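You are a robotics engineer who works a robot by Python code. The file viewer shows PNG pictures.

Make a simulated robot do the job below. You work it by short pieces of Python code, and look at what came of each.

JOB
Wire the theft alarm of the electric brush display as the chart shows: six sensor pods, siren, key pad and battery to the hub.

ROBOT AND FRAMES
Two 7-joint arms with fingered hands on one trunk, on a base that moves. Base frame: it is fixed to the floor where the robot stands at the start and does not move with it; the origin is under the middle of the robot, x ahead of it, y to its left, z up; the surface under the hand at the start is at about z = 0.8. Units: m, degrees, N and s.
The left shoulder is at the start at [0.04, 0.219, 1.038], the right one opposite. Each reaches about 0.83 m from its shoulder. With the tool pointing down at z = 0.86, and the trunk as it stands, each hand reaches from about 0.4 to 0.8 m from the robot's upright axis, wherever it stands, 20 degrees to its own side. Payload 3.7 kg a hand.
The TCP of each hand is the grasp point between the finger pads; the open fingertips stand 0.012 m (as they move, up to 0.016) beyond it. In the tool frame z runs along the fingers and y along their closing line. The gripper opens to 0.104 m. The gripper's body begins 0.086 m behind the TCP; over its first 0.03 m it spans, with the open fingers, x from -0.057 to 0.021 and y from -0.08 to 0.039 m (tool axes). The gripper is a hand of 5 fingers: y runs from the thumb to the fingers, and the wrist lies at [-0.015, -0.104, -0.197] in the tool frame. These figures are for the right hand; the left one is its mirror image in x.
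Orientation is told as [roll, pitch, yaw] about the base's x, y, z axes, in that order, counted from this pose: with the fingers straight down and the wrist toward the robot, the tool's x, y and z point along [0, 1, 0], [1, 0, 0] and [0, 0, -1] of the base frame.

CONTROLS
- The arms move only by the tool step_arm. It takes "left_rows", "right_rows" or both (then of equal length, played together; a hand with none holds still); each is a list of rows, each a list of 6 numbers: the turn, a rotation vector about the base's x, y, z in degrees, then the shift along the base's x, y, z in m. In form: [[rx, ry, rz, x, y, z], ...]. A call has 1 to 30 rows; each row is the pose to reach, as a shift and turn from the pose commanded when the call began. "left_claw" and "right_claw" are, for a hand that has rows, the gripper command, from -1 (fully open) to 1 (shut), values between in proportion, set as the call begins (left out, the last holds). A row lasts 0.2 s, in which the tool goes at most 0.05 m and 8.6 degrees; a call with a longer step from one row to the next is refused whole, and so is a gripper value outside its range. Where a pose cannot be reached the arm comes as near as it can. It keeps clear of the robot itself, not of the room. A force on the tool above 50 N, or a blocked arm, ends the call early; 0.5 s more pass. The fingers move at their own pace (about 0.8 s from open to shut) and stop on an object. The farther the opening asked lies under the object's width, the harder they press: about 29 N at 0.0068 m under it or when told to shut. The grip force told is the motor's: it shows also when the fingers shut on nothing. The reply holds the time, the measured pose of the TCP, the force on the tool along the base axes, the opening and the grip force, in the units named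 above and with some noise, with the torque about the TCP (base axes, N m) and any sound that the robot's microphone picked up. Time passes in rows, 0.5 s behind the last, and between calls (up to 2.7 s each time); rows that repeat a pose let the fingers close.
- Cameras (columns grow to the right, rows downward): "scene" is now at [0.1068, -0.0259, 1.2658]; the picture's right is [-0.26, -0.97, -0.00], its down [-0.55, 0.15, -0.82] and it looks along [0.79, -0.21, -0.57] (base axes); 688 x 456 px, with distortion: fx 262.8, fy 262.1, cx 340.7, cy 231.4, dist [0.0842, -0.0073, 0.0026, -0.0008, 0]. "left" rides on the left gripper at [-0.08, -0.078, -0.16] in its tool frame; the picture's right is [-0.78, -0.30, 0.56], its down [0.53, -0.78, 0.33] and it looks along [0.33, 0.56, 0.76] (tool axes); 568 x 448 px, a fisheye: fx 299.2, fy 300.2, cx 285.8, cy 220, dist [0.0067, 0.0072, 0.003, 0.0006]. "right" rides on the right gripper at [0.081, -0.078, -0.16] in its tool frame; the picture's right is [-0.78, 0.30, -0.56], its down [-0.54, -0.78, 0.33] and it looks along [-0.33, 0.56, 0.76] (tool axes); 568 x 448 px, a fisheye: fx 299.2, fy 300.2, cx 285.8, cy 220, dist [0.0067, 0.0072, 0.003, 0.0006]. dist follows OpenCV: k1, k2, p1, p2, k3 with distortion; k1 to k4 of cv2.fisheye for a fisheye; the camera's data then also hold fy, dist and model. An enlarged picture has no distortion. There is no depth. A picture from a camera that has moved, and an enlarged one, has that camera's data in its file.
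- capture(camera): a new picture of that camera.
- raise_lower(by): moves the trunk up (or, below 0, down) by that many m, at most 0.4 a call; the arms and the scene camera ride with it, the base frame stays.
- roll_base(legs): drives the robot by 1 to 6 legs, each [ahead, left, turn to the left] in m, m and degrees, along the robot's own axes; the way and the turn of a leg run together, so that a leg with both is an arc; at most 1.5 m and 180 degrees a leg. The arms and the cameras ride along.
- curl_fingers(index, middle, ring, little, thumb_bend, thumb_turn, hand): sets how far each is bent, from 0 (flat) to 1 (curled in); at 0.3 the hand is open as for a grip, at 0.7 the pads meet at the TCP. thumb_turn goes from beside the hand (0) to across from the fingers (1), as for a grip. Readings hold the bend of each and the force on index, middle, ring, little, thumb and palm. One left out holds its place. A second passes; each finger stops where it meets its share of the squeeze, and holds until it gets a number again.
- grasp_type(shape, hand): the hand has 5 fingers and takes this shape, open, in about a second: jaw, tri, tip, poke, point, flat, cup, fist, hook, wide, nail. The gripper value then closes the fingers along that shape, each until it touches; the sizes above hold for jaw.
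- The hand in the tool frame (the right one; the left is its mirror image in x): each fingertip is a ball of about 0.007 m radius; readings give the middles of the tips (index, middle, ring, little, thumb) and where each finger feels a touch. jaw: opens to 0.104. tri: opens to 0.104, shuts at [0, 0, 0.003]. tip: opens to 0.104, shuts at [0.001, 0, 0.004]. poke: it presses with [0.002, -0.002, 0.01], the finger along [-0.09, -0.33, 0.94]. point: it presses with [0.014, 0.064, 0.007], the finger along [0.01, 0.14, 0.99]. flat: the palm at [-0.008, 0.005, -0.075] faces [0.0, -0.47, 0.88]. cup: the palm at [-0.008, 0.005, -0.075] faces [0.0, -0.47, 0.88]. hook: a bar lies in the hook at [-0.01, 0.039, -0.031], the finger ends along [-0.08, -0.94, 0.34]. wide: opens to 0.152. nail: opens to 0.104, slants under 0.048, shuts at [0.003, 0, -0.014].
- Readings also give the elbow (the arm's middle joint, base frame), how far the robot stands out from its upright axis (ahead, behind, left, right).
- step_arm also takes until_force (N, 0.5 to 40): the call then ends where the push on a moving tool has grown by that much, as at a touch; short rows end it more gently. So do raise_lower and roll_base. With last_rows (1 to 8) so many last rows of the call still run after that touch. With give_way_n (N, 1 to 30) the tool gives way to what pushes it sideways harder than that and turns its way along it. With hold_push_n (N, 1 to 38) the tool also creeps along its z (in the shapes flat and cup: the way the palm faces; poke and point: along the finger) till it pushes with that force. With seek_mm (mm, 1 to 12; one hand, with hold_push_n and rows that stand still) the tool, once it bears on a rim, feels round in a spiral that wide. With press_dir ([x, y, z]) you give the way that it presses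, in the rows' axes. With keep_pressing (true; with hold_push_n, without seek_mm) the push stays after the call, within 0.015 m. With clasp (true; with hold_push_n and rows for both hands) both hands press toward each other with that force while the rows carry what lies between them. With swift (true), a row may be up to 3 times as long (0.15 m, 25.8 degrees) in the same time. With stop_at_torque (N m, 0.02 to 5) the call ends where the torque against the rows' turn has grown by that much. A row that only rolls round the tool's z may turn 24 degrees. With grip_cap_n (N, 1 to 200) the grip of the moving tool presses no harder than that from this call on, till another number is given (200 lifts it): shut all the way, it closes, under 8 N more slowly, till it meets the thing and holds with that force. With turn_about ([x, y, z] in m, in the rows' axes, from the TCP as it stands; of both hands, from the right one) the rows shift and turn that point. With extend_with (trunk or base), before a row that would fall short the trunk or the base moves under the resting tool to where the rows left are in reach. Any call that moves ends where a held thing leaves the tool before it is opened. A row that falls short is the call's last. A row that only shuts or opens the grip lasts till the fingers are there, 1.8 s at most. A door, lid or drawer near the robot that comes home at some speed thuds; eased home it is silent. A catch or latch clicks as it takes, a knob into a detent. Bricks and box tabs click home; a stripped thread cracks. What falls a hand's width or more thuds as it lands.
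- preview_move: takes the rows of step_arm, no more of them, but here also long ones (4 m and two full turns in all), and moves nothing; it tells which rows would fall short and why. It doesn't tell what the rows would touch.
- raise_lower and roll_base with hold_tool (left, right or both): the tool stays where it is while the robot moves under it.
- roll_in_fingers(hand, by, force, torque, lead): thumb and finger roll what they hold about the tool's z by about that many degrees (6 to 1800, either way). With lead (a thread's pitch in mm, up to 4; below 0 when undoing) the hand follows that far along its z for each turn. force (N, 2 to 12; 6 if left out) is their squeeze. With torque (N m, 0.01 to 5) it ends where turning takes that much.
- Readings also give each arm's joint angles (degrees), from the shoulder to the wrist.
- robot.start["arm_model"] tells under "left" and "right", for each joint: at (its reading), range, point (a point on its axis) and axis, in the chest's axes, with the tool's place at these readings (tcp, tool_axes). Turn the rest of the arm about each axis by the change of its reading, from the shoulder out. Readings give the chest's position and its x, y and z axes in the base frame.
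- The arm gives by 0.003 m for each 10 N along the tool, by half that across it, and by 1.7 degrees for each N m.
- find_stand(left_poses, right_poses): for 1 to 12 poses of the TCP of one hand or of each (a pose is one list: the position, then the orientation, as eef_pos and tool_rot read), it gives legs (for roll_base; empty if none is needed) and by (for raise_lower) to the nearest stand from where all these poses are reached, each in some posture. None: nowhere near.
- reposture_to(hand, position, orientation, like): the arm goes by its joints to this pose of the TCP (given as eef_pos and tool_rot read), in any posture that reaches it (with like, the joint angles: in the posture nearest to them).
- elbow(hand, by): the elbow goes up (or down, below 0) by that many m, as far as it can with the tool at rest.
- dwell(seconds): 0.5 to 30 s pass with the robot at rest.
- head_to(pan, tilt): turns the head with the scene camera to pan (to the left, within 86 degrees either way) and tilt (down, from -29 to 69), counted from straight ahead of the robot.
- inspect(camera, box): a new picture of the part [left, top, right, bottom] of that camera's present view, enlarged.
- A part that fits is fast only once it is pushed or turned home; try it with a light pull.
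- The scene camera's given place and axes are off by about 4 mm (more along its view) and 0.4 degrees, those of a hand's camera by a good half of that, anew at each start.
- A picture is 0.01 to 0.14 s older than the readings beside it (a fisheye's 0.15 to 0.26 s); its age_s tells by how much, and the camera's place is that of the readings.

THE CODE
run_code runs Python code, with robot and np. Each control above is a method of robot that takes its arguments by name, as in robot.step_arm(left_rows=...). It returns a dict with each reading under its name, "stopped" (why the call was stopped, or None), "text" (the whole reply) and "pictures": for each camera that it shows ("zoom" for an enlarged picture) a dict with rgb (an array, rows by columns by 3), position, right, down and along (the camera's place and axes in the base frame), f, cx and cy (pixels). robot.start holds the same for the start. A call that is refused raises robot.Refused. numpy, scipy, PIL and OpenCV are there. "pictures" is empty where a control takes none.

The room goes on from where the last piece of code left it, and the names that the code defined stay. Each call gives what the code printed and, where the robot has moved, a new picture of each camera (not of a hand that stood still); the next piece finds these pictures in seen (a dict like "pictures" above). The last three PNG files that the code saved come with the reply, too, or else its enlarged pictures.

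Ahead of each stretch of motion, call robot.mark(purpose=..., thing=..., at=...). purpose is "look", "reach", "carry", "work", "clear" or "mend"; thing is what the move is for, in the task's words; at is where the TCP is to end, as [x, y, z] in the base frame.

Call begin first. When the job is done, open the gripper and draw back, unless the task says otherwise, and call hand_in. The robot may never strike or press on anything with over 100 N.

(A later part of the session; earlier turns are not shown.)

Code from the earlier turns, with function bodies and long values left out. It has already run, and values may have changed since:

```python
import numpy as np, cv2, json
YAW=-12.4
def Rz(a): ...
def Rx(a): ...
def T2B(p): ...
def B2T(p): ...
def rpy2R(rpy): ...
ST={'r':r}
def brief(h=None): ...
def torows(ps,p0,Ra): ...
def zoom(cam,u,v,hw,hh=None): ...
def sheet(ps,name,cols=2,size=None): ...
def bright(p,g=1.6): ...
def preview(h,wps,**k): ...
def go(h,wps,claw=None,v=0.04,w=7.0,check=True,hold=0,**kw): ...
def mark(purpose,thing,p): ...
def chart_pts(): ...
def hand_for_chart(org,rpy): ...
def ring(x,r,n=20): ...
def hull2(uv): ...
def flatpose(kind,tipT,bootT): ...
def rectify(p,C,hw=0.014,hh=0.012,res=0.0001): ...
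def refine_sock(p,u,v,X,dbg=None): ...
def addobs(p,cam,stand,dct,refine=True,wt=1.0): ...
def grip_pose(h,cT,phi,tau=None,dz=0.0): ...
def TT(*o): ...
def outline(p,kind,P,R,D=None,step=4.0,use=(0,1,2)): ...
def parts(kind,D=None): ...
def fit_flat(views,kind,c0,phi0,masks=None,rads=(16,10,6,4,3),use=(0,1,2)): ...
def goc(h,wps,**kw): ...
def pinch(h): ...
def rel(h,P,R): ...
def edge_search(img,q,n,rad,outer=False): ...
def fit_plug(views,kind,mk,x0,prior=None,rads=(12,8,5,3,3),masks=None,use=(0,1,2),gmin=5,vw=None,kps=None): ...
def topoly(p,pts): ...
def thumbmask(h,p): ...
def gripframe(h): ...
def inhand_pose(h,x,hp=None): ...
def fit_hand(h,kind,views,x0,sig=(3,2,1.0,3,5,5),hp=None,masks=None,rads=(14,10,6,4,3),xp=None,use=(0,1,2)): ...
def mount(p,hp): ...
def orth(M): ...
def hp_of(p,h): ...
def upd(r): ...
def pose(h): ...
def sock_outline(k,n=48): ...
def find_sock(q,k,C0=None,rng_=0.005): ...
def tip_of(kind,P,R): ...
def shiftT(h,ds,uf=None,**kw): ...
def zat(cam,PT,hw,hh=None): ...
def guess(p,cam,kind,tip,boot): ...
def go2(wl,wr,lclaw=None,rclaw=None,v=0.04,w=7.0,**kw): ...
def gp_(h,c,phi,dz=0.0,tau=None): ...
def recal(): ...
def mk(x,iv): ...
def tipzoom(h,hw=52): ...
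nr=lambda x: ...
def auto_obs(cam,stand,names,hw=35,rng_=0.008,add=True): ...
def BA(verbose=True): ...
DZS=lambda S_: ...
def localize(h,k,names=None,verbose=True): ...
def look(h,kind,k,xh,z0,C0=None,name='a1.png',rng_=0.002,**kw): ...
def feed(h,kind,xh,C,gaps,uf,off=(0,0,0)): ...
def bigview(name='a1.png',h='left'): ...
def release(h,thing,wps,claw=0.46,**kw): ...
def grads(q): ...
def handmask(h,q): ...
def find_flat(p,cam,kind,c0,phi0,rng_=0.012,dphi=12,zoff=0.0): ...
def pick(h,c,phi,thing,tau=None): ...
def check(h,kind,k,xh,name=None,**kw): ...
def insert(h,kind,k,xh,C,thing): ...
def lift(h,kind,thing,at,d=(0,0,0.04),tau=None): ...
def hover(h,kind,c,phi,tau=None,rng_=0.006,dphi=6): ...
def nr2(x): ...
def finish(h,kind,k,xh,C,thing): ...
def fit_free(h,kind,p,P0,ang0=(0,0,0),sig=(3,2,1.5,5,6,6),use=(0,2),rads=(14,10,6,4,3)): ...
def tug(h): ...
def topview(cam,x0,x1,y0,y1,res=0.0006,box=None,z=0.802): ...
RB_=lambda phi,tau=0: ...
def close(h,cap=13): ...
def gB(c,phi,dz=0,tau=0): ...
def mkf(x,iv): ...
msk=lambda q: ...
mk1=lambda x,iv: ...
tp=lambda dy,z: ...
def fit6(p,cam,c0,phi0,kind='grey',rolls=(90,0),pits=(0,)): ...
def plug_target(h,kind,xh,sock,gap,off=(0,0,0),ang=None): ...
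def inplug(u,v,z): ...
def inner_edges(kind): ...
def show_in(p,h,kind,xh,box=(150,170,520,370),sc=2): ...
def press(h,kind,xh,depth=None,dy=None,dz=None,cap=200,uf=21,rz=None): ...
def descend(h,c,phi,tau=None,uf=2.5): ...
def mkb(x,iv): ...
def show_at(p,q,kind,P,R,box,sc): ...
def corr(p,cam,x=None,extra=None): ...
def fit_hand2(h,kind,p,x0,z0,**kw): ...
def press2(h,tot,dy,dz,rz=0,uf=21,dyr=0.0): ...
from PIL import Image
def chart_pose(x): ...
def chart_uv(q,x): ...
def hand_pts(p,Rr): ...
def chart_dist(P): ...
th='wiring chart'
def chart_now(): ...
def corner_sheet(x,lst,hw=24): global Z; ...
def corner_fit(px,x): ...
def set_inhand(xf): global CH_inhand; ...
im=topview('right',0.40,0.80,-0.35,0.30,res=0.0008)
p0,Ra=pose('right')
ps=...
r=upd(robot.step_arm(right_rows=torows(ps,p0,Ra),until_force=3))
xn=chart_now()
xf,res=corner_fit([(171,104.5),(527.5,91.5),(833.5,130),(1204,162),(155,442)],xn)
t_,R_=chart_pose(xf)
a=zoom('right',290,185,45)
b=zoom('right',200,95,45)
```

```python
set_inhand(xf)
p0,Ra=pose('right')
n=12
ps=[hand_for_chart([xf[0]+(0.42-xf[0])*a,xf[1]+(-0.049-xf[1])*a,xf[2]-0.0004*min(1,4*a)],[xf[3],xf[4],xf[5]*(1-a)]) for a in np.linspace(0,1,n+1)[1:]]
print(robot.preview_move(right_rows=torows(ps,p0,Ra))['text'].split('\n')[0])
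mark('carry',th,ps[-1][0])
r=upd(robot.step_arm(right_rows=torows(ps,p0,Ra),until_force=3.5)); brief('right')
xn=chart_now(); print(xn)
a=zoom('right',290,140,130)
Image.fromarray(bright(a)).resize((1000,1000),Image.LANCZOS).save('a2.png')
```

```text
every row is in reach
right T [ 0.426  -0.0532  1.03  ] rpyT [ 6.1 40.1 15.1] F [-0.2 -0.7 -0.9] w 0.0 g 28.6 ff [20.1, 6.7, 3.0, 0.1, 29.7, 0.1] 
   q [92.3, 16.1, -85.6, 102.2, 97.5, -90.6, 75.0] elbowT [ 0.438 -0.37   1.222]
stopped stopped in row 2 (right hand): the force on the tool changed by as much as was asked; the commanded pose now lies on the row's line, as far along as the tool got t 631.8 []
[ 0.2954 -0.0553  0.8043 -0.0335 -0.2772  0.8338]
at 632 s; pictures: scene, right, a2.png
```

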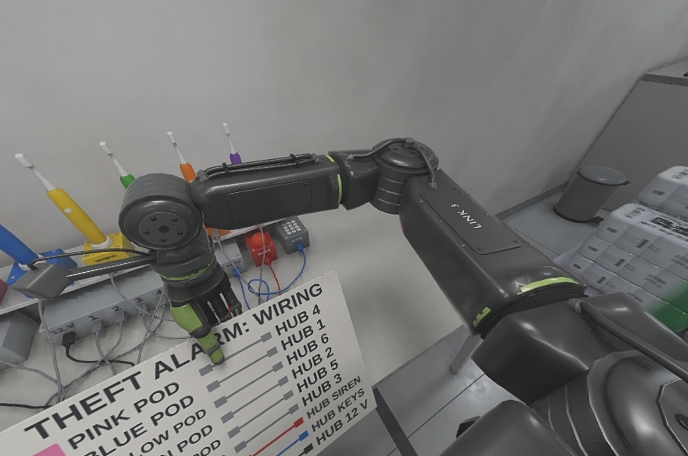

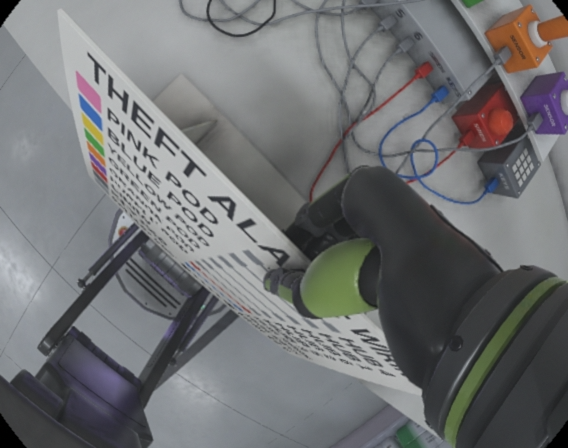

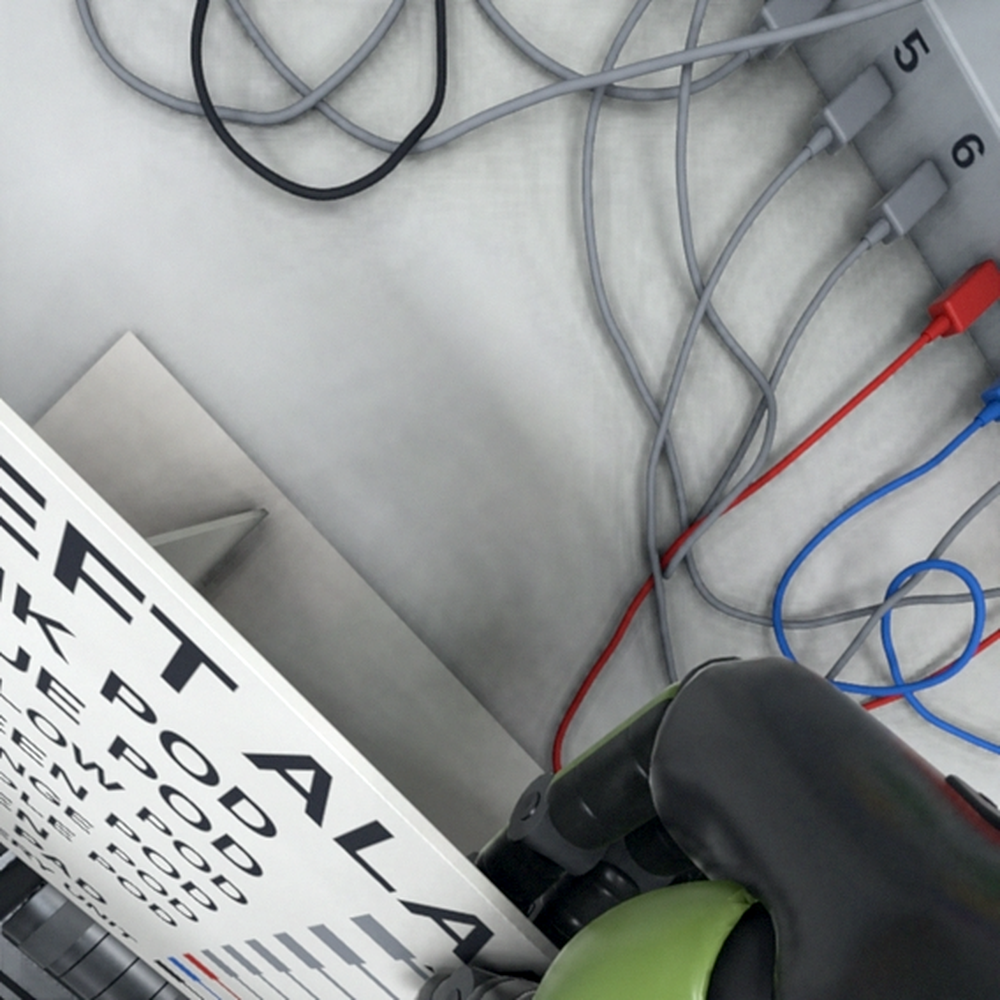

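```python
p0,Ra=pose('right'); x1=chart_now()
n=12
ps=[hand_for_chart([x1[0]+(0.42-x1[0])*a,x1[1]+(-0.049-x1[1])*a,x1[2]+0.0016],[x1[3],x1[4],x1[5]*(1-a)]) for a in np.r_[0.02,np.linspace(0,1,n+1)[1:]]]
r=upd(robot.step_arm(right_rows=torows(ps,p0,Ra),until_force=5)); brief('right')
xn=chart_now(); print(xn)
a=zoom('right',290,140,130)
Image.fromarray(bright(a)).resize((1000,1000),Image.LANCZOS).save('a2.png')
```

```text
right T [ 0.4936 -0.0497  1.0306] rpyT [ 6.1 39.7 14.4] F [ 0.7 -0.4 -2.1] w 0.0 g 28.7 ff [18.8, 7.3, 3.3, 0.0, 28.3, 0.1] 
   q [92.0, 12.9, -85.2, 86.7, 96.3, -92.3, 63.5] elbowT [ 0.441 -0.349  1.224]
stopped stopped in row 8 (right hand): the force on the tool changed by as much as was asked; the commanded pose now lies on the row's line, as far along as the tool got t 635.4 []
[ 0.3647 -0.0497  0.8039  0.0931 -0.7205  0.1193]
at 635 s; pictures: scene, right, a2.png
```

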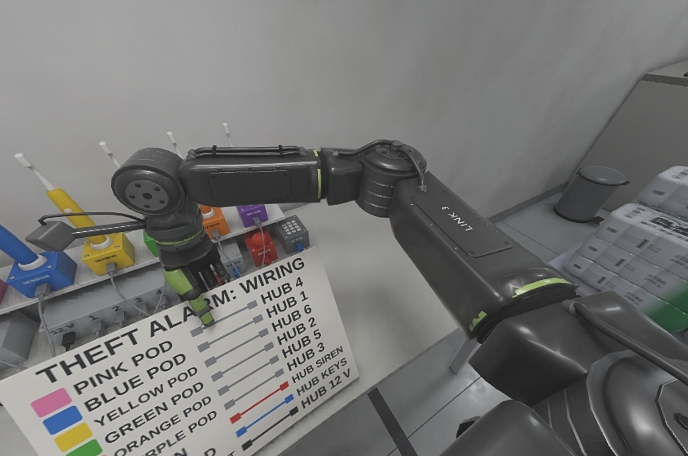

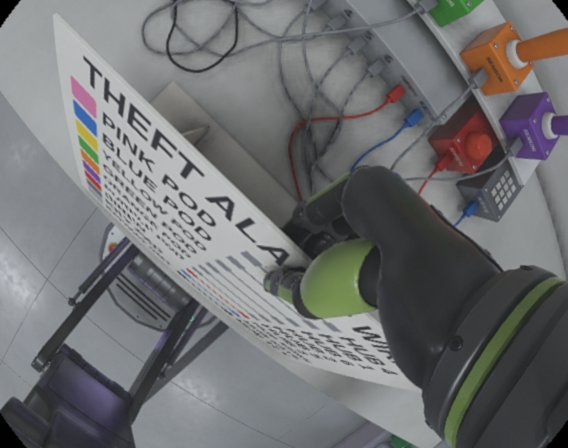

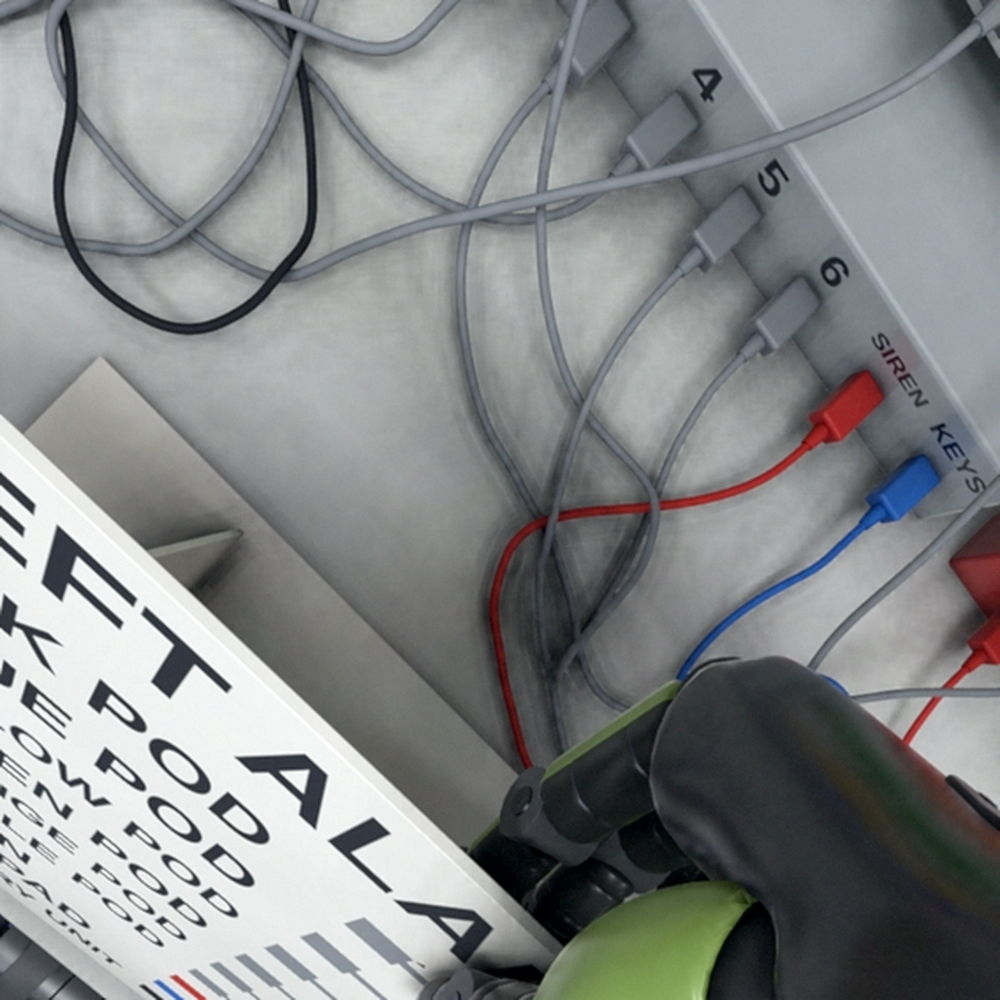

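```python
corner_sheet(xn,[('scene','TR'),('scene','BR'),('right','TL'),('right','BL'),('right','FL')])
```

```text
at 635 s; pictures: a1.png
```

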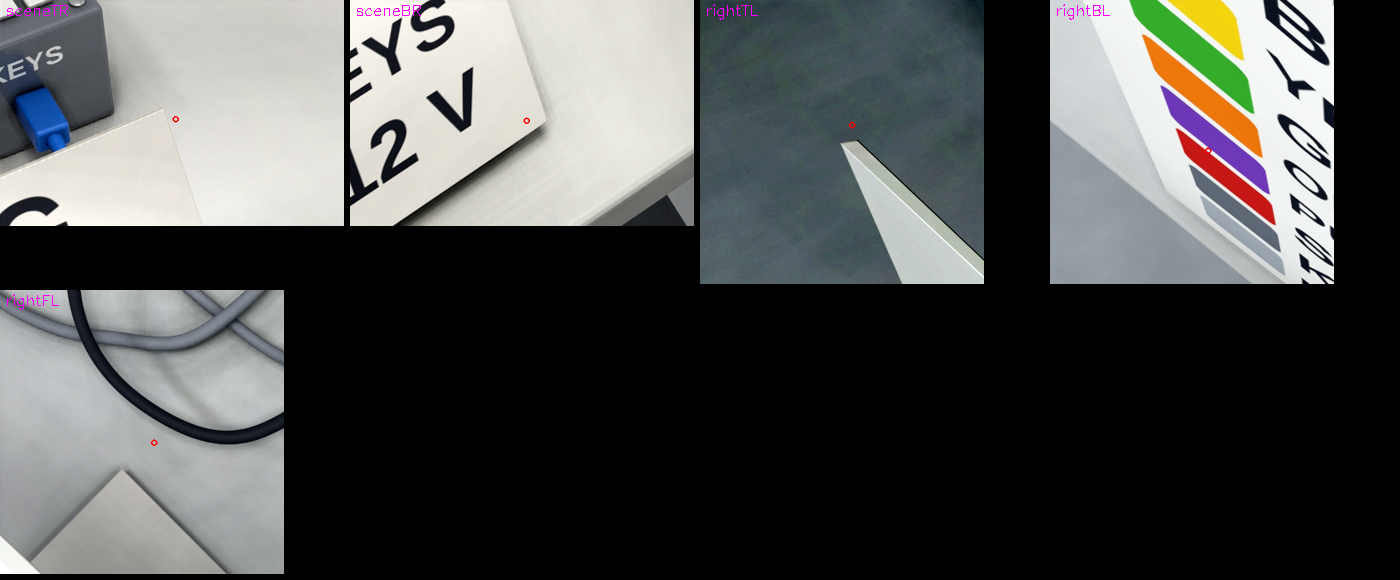

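```python
xf,res=corner_fit([(164,112),(547,121),(841,143.5),(1167,191),(122,469)],xn); print(xf,res)
t_,R_=chart_pose(xf)
for k,v in chart_pts().items(): print(k,B2T(R_@np.array(v)+t_))
print(ST['r']['right_touch'], ST['r']['right_moment'])
```

```text
[ 0.3546 -0.0527  0.8102  0.4235  1.8513  1.5517] 1.3358200084921876
BL [0.349  0.1572 0.8117]
BR [ 0.3602 -0.2626  0.8086]
TL [0.5089 0.1596 1.0691]
TR [ 0.5201 -0.2603  1.066 ]
FL [0.5388 0.1623 0.8056]
FR [ 0.5501 -0.2575  0.8025]
[[0.0095, 0.0029, 0.004], [-0.0097, -0.0005, 0.0037], [-0.0258, -0.0028, 0.0003], None, [-0.0006, -0.0015, 0.0015]] [-0.09, -0.09, -0.03]
at 635 s; pictures: none, as the robot has not moved
```

```python
set_inhand(xf)
p0,Ra=pose('right'); x1=xf.copy()
n=7
ps=[hand_for_chart([x1[0]+(0.42-x1[0])*a,x1[1]+(-0.049-x1[1])*a,x1[2]+0.0020+0.0013*a],[x1[3]*(1-a),x1[4],x1[5]*(1-a)]) for a in np.r_[0.01,np.linspace(0,1,n+1)[1:]]]
r=upd(robot.step_arm(right_rows=torows(ps,p0,Ra),until_force=6)); brief('right')
xn=chart_now(); print(xn)
corner_sheet(xn,[('scene','TR'),('scene','BR'),('right','TL'),('right','BL'),('right','FL'),('scene','TL')])
a=zoom('right',270,130,130)
Image.fromarray(bright(a)).resize((1000,1000),Image.LANCZOS).save('a2.png')
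```

```text
right T [ 0.5579 -0.0494  1.0351] rpyT [ 5.5 40.2 12.6] F [-0.5  0.5 -3.7] w 0.0 g 28.8 ff [17.1, 7.3, 3.2, 0.0, 26.5, 0.0] 
   q [92.2, 6.9, -84.9, 67.3, 95.2, -94.4, 51.5] elbowT [ 0.447 -0.317  1.221]
stopped None t 638.7 []
[ 0.4174 -0.051   0.8156 -0.11    2.2436  0.1403]
at 639 s; pictures: scene, right, a1.png, a2.png
```

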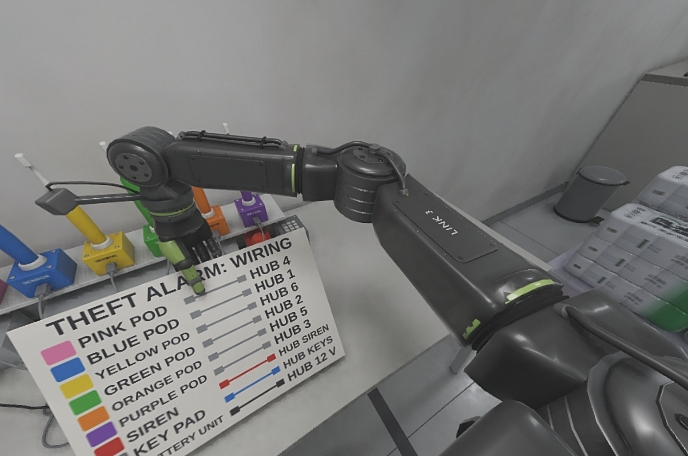

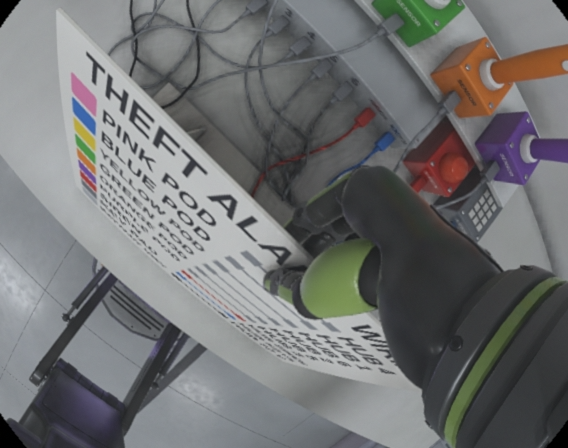

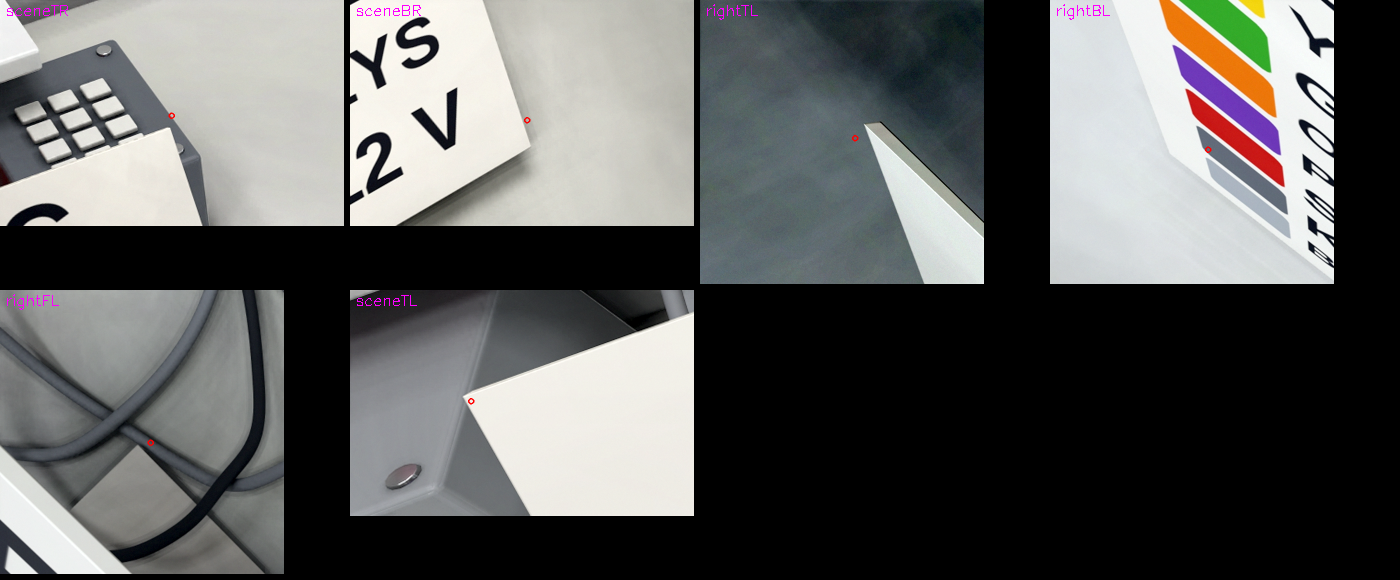

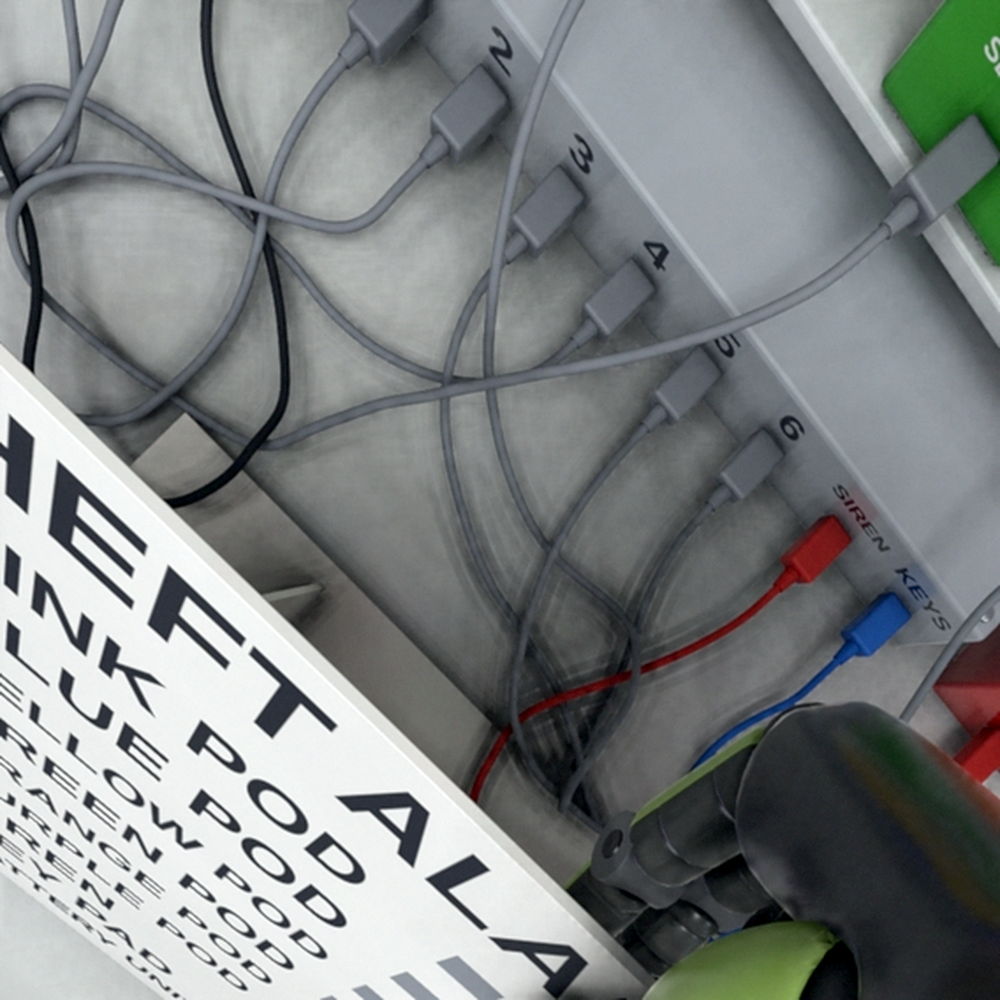

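```python
xf,res=corner_fit([(171,129),(531,146),(864.5,125),(1171,154),(137,446),(463.5,396.5)],xn); print(xf,res)
t_,R_=chart_pose(xf)
for k,v in chart_pts().items(): print(k,B2T(R_@np.array(v)+t_))
set_inhand(xf)
p0,Ra=pose('right'); x1=xf.copy(); tgt=np.array([x1[0]+0.008,x1[1],0.8026,0,-0.3,x1[5]*0.5])
ps=[hand_for_chart((x1+(tgt-x1)*a)[:3],(x1+(tgt-x1)*a)[3:]) for a in (0.35,0.7,1.0)]+[hand_for_chart(tgt[:3]-[0,0,d],tgt[3:]) for d in (0.001,0.002,0.003)]
print([B2T(p_).round(4) for p_,R_ in ps])
r=upd(robot.step_arm(right_rows=torows(ps,p0,Ra),until_force=4.5)); brief('right'); print(chart_now())
```

```text
[ 0.4104 -0.0467  0.8193  0.3134  4.0288 -0.3357] 1.3617044880564408
BL [0.4117 0.1633 0.8205]
BR [ 0.409  -0.2567  0.8182]
TL [0.5812 0.1609 1.0716]
TR [ 0.5786 -0.2591  1.0693]
FL [0.6012 0.1622 0.8071]
FR [ 0.5986 -0.2578  0.8048]
[array([ 0.5549, -0.0488,  1.0331]), array([ 0.5519, -0.0482,  1.0309]), array([ 0.5492, -0.0477,  1.029 ]), array([ 0.5492, -0.0477,  1.028 ]), array([ 0.5492, -0.0477,  1.027 ]), array([ 0.5492, -0.0477,  1.026 ])]
right T [ 0.5492 -0.0478  1.0313] rpyT [ 4.  36.4 11.5] F [-0.4 -0.8 -2.1] w 0.0 g 29.0 ff [16.9, 7.3, 2.8, 0.0, 26.2, 0.0] 
   q [92.4, 8.8, -85.4, 74.1, 92.4, -92.3, 56.1] elbowT [ 0.445 -0.329  1.224]
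stopped stopped in row 4 (right hand): the force on the tool changed by as much as was asked; the commanded pose now lies on the row's line, as far along as the tool got t 640.1 []
[ 0.4167 -0.0464  0.8059 -0.0522  0.1135 -0.4569]
at 640 s; pictures: scene, right
```

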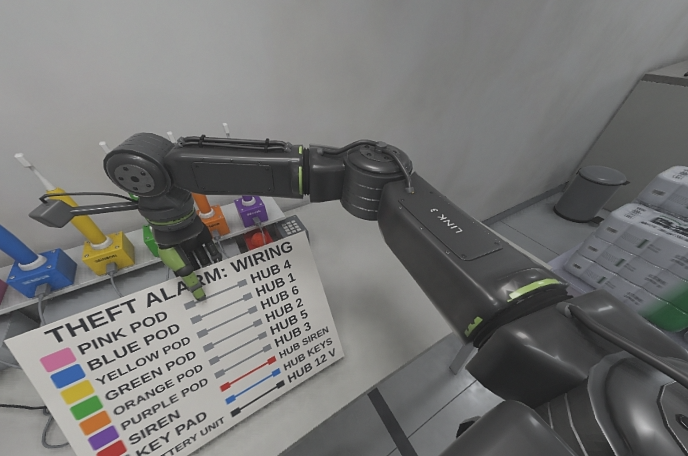

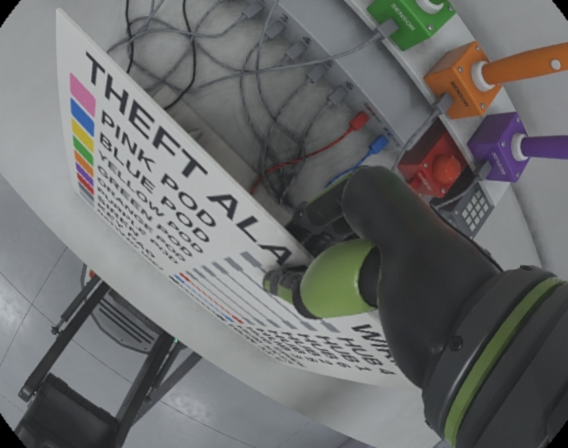

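```python
xn=chart_now()
corner_sheet(xn,[('scene','TR'),('scene','BR'),('right','TL'),('right','BL'),('scene','TL')])
p0s=robot.start['pictures']['scene']; q0s=corr(p0s,'scene')
xo=np.array([0.443,-0.049,0.8026,0,0,0])
im=cv2.resize(np.asarray(p0s['rgb']),None,fx=2,fy=2,interpolation=cv2.INTER_CUBIC).copy()
for k,uv in chart_uv(q0s,xo).items(): cv2.circle(im,(int(uv[0]*2+1),int(uv[1]*2+1)),5,(255,0,0),1); print(k,uv)
Image.fromarray(im).save('a2.png')
```

```text
BL [251.9987 331.7247]
BR [463.5585 322.7522]
TL [243.0858 176.0739]
TR [463.7533 169.5519]
FL [270.0476 265.731 ]
FR [431.3921 259.7149]
at 640 s; pictures: a1.png, a2.png
```

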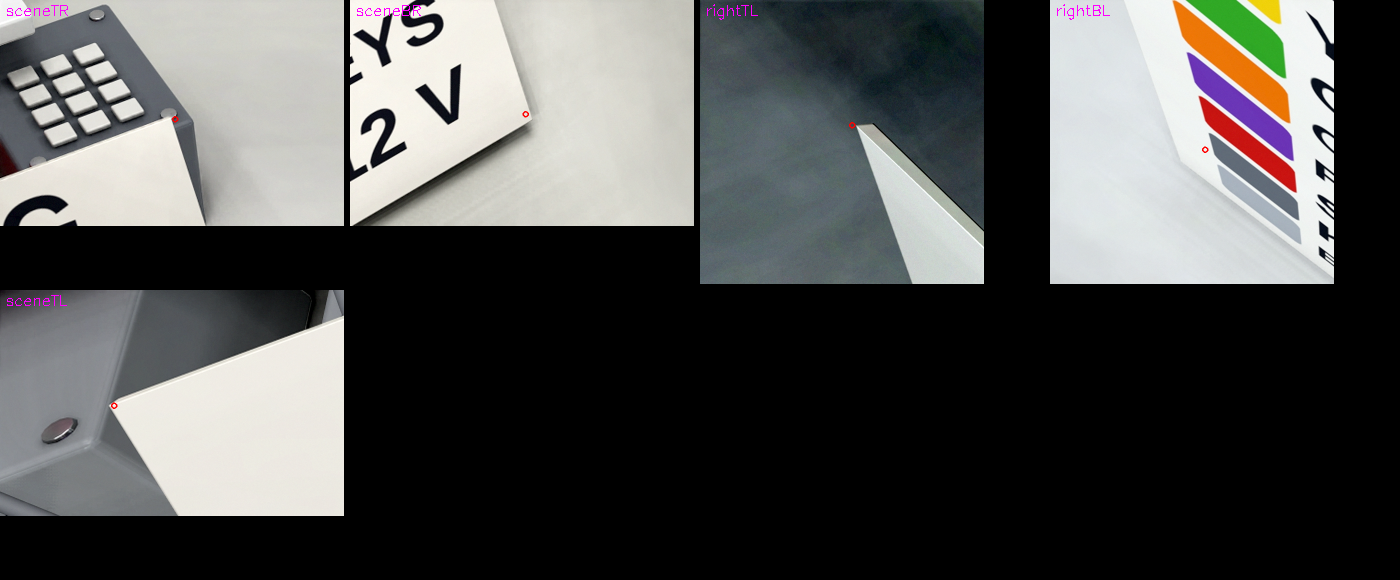

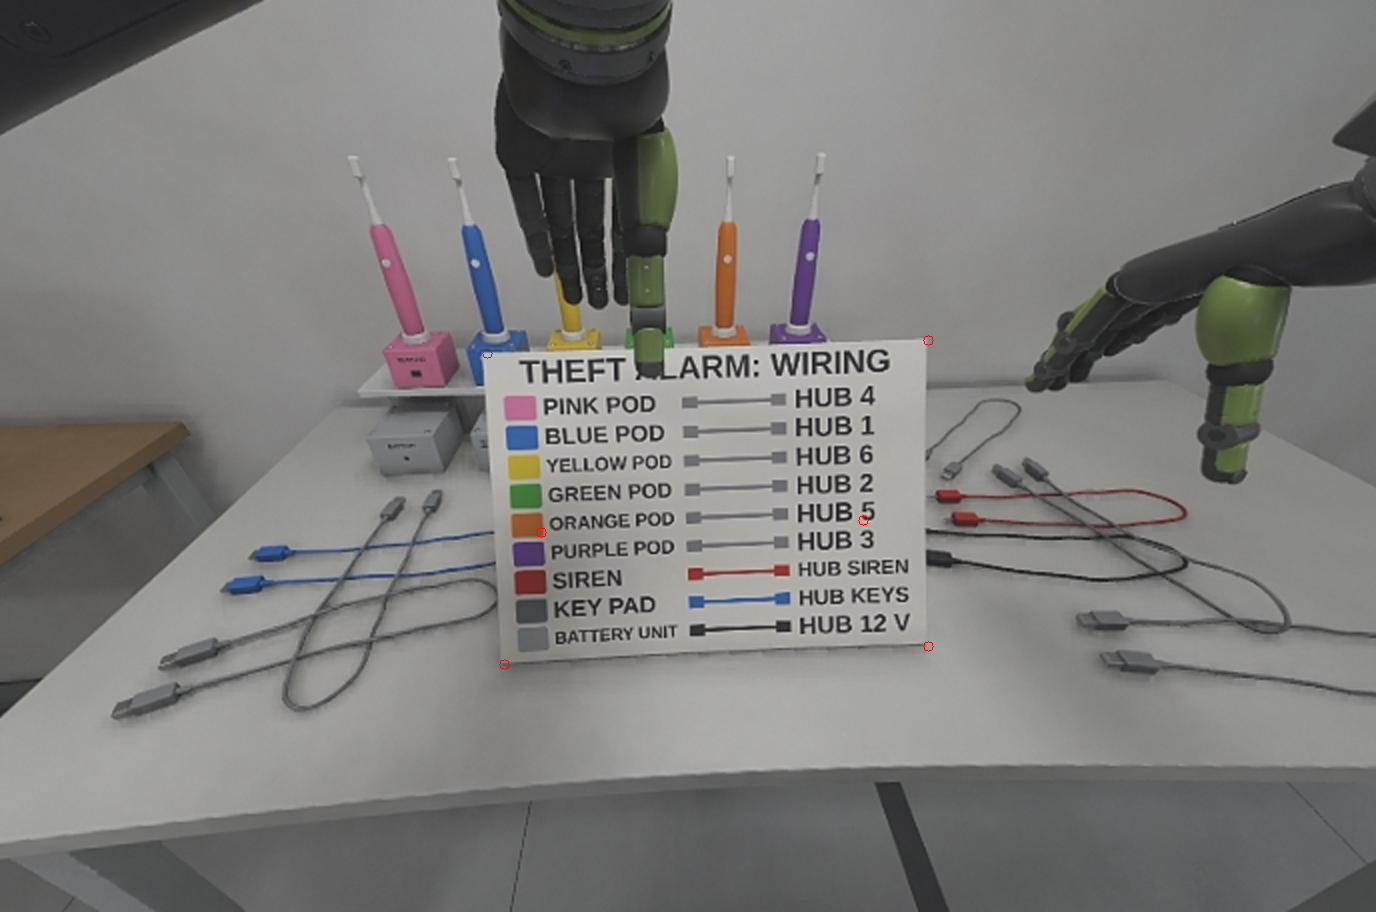

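```python
xf,res=corner_fit([(172,119),(532,120),(856,125.5),(1180,160),(109,405)],xn); print(xf,res)
t_,R_=chart_pose(xf)
for k,v in chart_pts().items(): print(k,B2T(R_@np.array(v)+t_))
p0,Ra=pose('right'); bd=R_@np.array([0.5,0,0.866])
wr=[(p0+bd*0.05,Ra),(p0+bd*0.07+np.array([0,0,0.045]),Ra),(T2B([0.53,-0.22,1.15]),Rz(YAW)@rpy2R([4,25,0])),(T2B([0.47,-0.48,1.08]),Rz(YAW)@rpy2R([4,10,-20]))]
preview('right',wr)
```

```text
[ 0.4118 -0.0458  0.8092  0.2891  1.5795 -0.0817] 0.9242057026312978
BL [0.4121 0.1642 0.8102]
BR [ 0.4114 -0.2558  0.8081]
TL [0.5708 0.1626 1.0683]
TR [ 0.5701 -0.2574  1.0662]
FL [0.602  0.1639 0.805 ]
FR [ 0.6014 -0.2561  0.8029]
every row is in reach
at 640 s; pictures: scene
```

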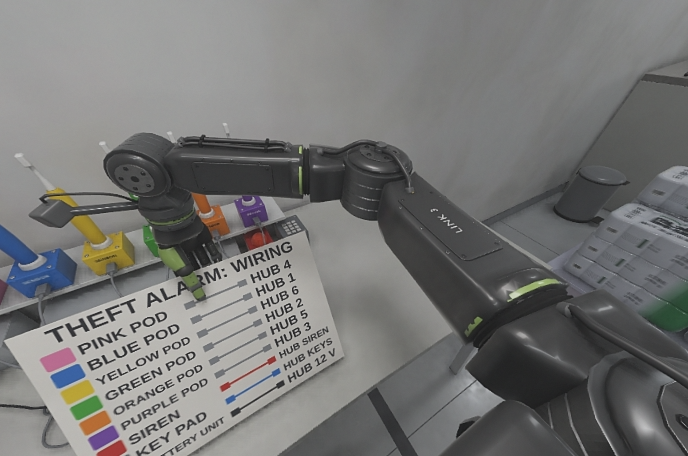

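```python
set_inhand(xf)
p0,Ra=pose('right')
tgt=np.array([0.4118,-0.0458,0.8028,0,-0.4,-0.08])
ps=[hand_for_chart((xf+(tgt-xf)*a)[:3],(xf+(tgt-xf)*a)[3:]) for a in (0.4,0.8,1.0)]
mark('carry',th,ps[-1][0])
r=upd(robot.step_arm(right_rows=torows(ps,p0,Ra),until_force=8)); brief('right')
p0,Ra=pose('right')
wr=[(p0+bd*0.05,Ra),(p0+bd*0.07+np.array([0,0,0.045]),Ra),(T2B([0.53,-0.22,1.15]),Rz(YAW)@rpy2R([4,25,0])),(T2B([0.47,-0.48,1.08]),Rz(YAW)@rpy2R([4,10,-20]))]
mark('clear',th,wr[-1][0])
r=upd(robot.step_arm(right_rows=[[0]*6],right_claw=0.0)); brief('right')
go('right',wr,v=0.035,w=6); brief('right')
xn=tgt
corner_sheet(xn,[('scene','TR'),('scene','BR'),('scene','TL'),('right','TR'),('right','BR'),('right','FR')])
```

```text
right T [ 0.5416 -0.0462  1.029 ] rpyT [ 2.9 34.2 11.1] F [-0.4 -0.1 -1.8] w 0.0 g 29.0 ff [17.0, 7.3, 3.0, 0.0, 26.3, 0.0] 
   q [92.7, 9.6, -85.8, 78.4, 90.6, -91.4, 59.3] elbowT [ 0.445 -0.332  1.223]
stopped None t 641.0 []
right T [ 0.5409 -0.0463  1.0288] rpyT [ 2.9 34.3 11.1] F [-0.2 -0.4 -0.4] w 0.0511 g 0.0 ff [0.1, 0.0, 0.0, 0.0, 0.0, 0.0] 
   q [92.7, 9.6, -85.8, 78.5, 90.7, -91.4, 59.3] elbowT [ 0.442 -0.332  1.225]
stopped None t 642.6 []
right T [ 0.4685 -0.4812  1.0816] rpyT [  4.1   9.5 -19.7] F [0.3 0.1 0. ] w 0.0512 g 0.1 ff [0.0, 0.1, 0.0, 0.1, 0.0, 0.0] 
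   q [93.6, 90.9, -76.0, 121.4, 80.4, -84.5, 51.2] elbowT [ 0.143 -0.617  1.212]
stopped None t 647.1 []
at 647 s; pictures: scene, right, a1.png
```

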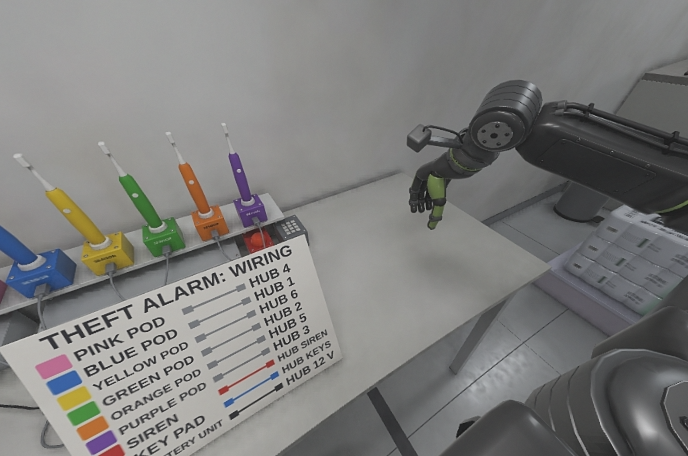

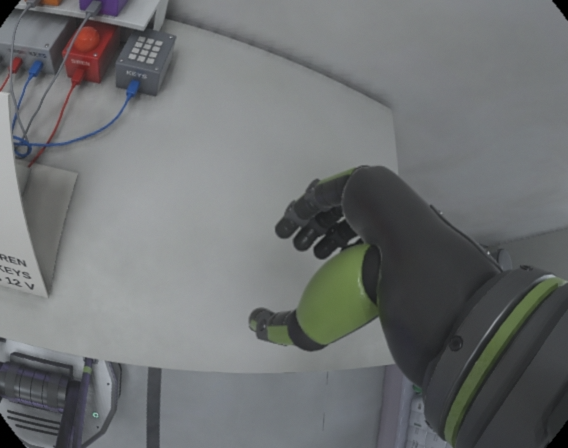

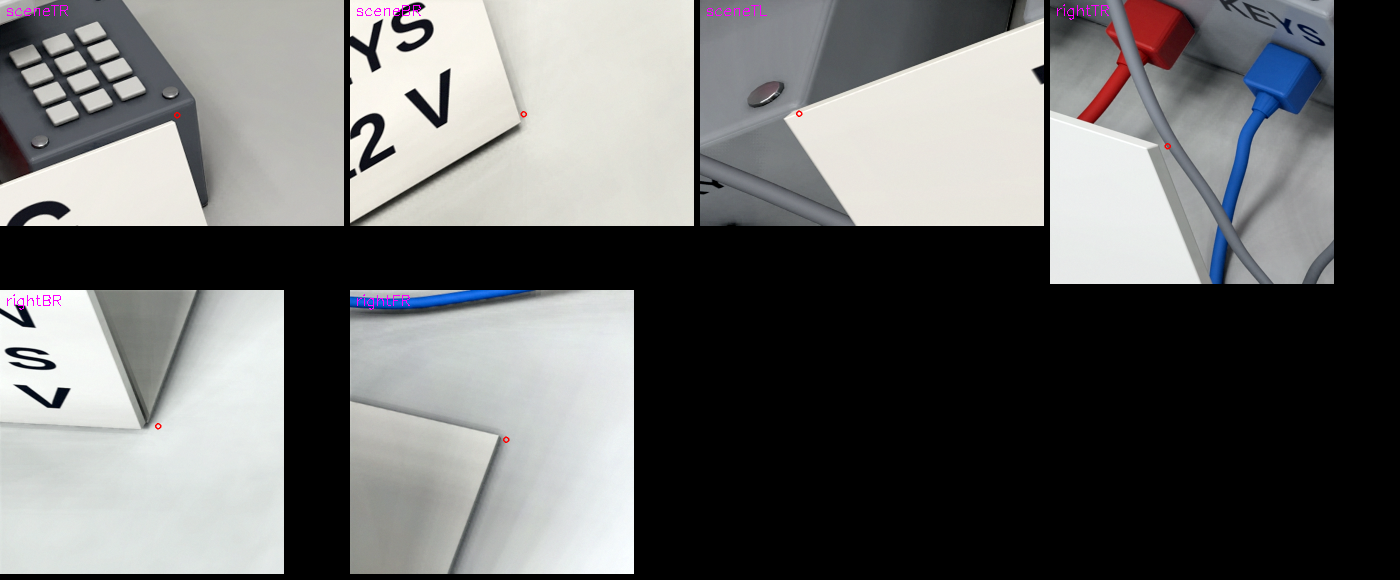

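```python
xf,res=corner_fit([(175,122),(520,123.5),(784.5,119.5),(1147,149),(142,428),(499,436)],xn); print(xf,res,'offset from start',np.linalg.norm(xf[:2]-[0.445,-0.047]))
a=robot.inspect(camera='right',box=[0,0,170,170])['pictures']['zoom']
b=robot.inspect(camera='left',box=[420,70,568,300])['pictures']['zoom']
c_=robot.inspect(camera='scene',box=[0,170,320,350])['pictures']['zoom']
sheet([bright(a),bright(b)],'a1.png')
Image.fromarray(bright(c_)).resize((1376,904),Image.LANCZOS).save('a2.png')
brief()
```

```text
[ 0.4123 -0.0426  0.8026  0.0195 -0.8244 -0.4478] 1.6676683326595776 offset from start 0.033039693912266944
left T [0.4699 0.4398 1.0401] rpyT [-12.4   0.   60. ] F [-0.4 -0.6 -0.1] w 0.0278 g 0.1 ff [0.0, 0.0, 0.1, 0.0, 0.1, 0.0] 
   q [90.5, 102.0, -85.8, 120.9, 57.3, -76.9, 86.2] elbowT [0.083 0.457 1.21 ]
right T [ 0.4685 -0.4812  1.0816] rpyT [  4.1   9.5 -19.7] F [0.3 0.1 0. ] w 0.0512 g 0.1 ff [0.0, 0.1, 0.0, 0.1, 0.0, 0.0] 
   q [93.6, 90.9, -76.0, 121.4, 80.4, -84.5, 51.2] elbowT [ 0.143 -0.617  1.212]
stopped None t 647.1 []
at 647 s; pictures: a1.png, a2.png
```

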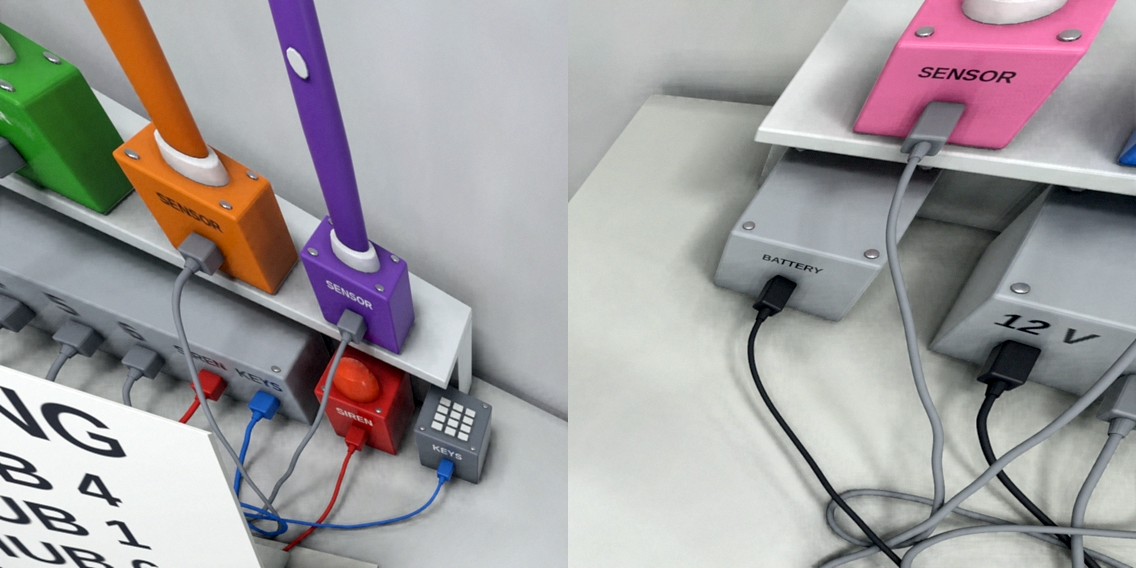

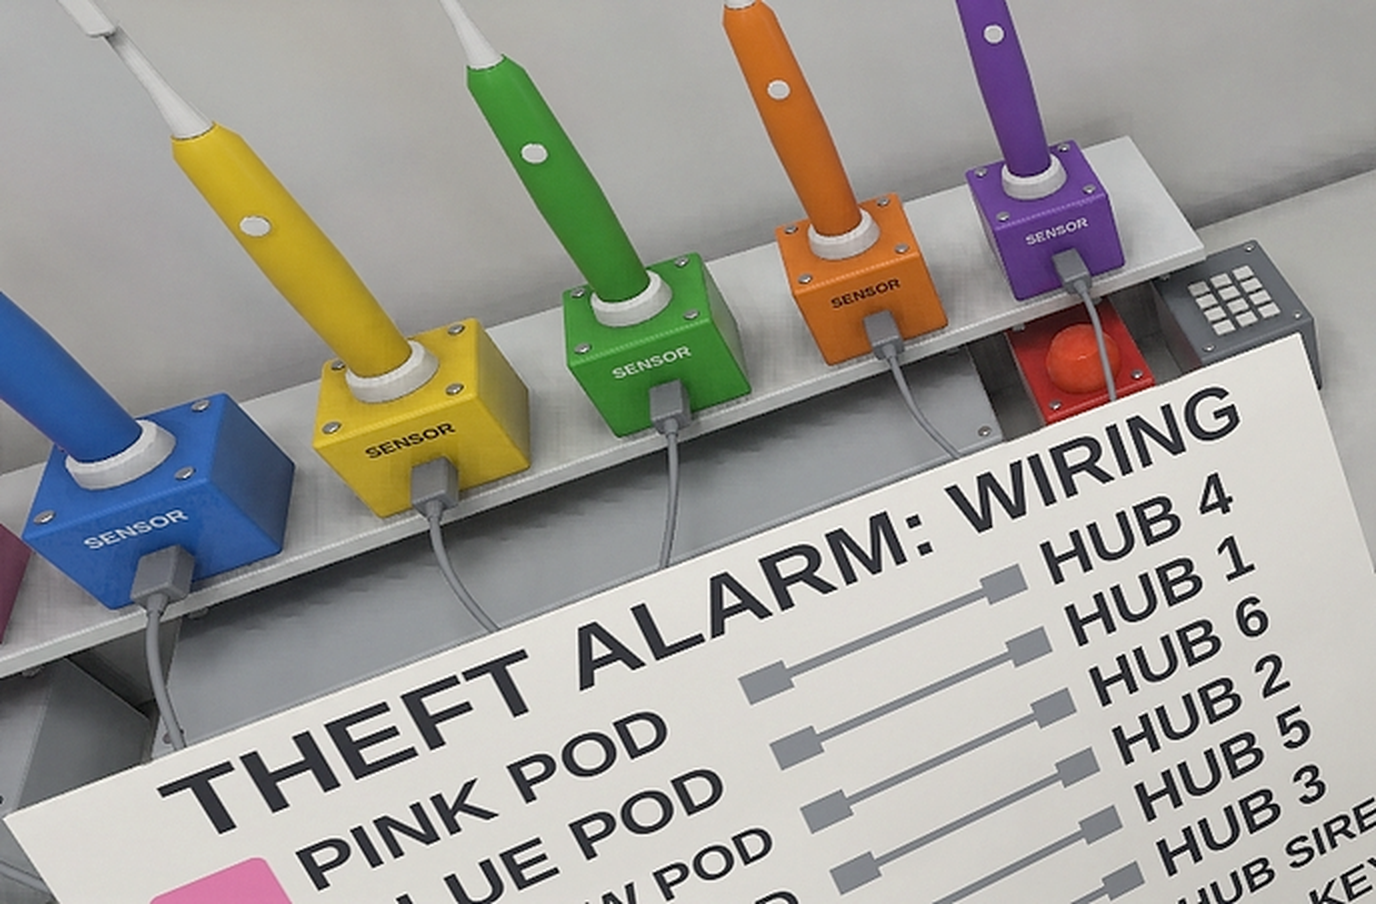

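```python
mark('clear','hands',pose('right')[0])
r=upd(robot.step_arm(left_rows=[[0]*6],right_rows=[[0]*6],left_claw=-1.0,right_claw=-1.0)); brief()
```

```text
left T [0.4698 0.4407 1.039 ] rpyT [-12.4   0.1  60. ] F [ 0.   0.  -1.1] w 0.0972 g 0.1 ff [0.0, 0.0, 0.0, 0.0, 0.0, 0.1] 
   q [90.4, 102.1, -85.9, 120.6, 57.3, -76.6, 86.0] elbowT [0.083 0.457 1.21 ]
right T [ 0.4685 -0.4812  1.0815] rpyT [  4.1   9.5 -19.7] F [ 0.5  0.6 -0.6] w 0.0985 g 0.0 ff [0.0, 0.0, 0.0, 0.0, 0.1, 0.0] 
   q [93.6, 90.9, -76.0, 121.4, 80.3, -84.5, 51.2] elbowT [ 0.143 -0.617  1.212]
stopped None t 652.9 []
at 653 s; pictures: scene, right, left
```

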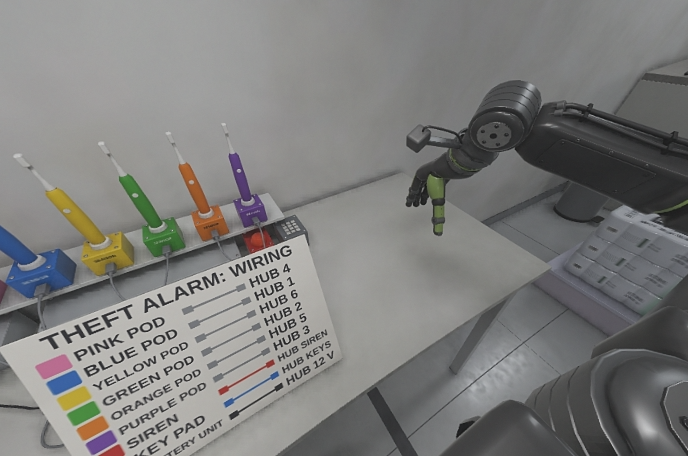

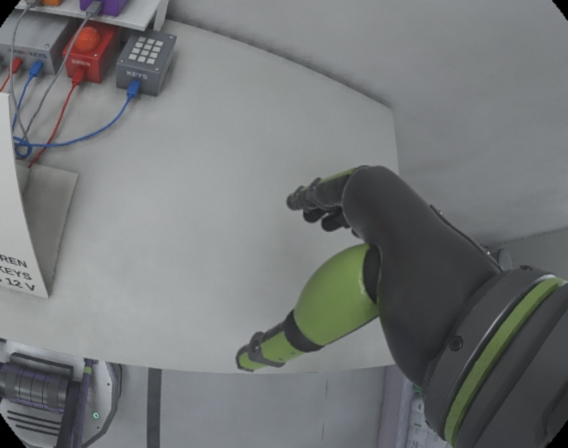

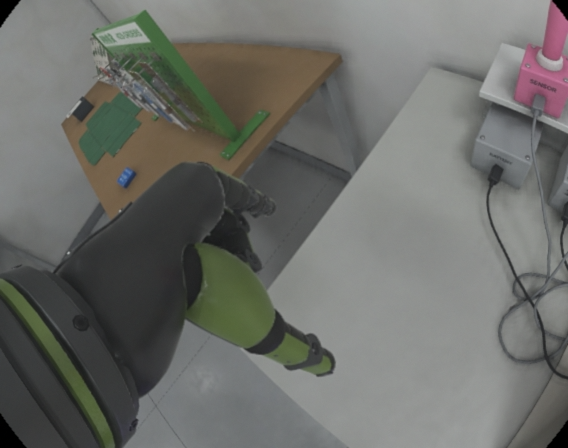

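Request:
hand_in()

```text
Handed in.
```

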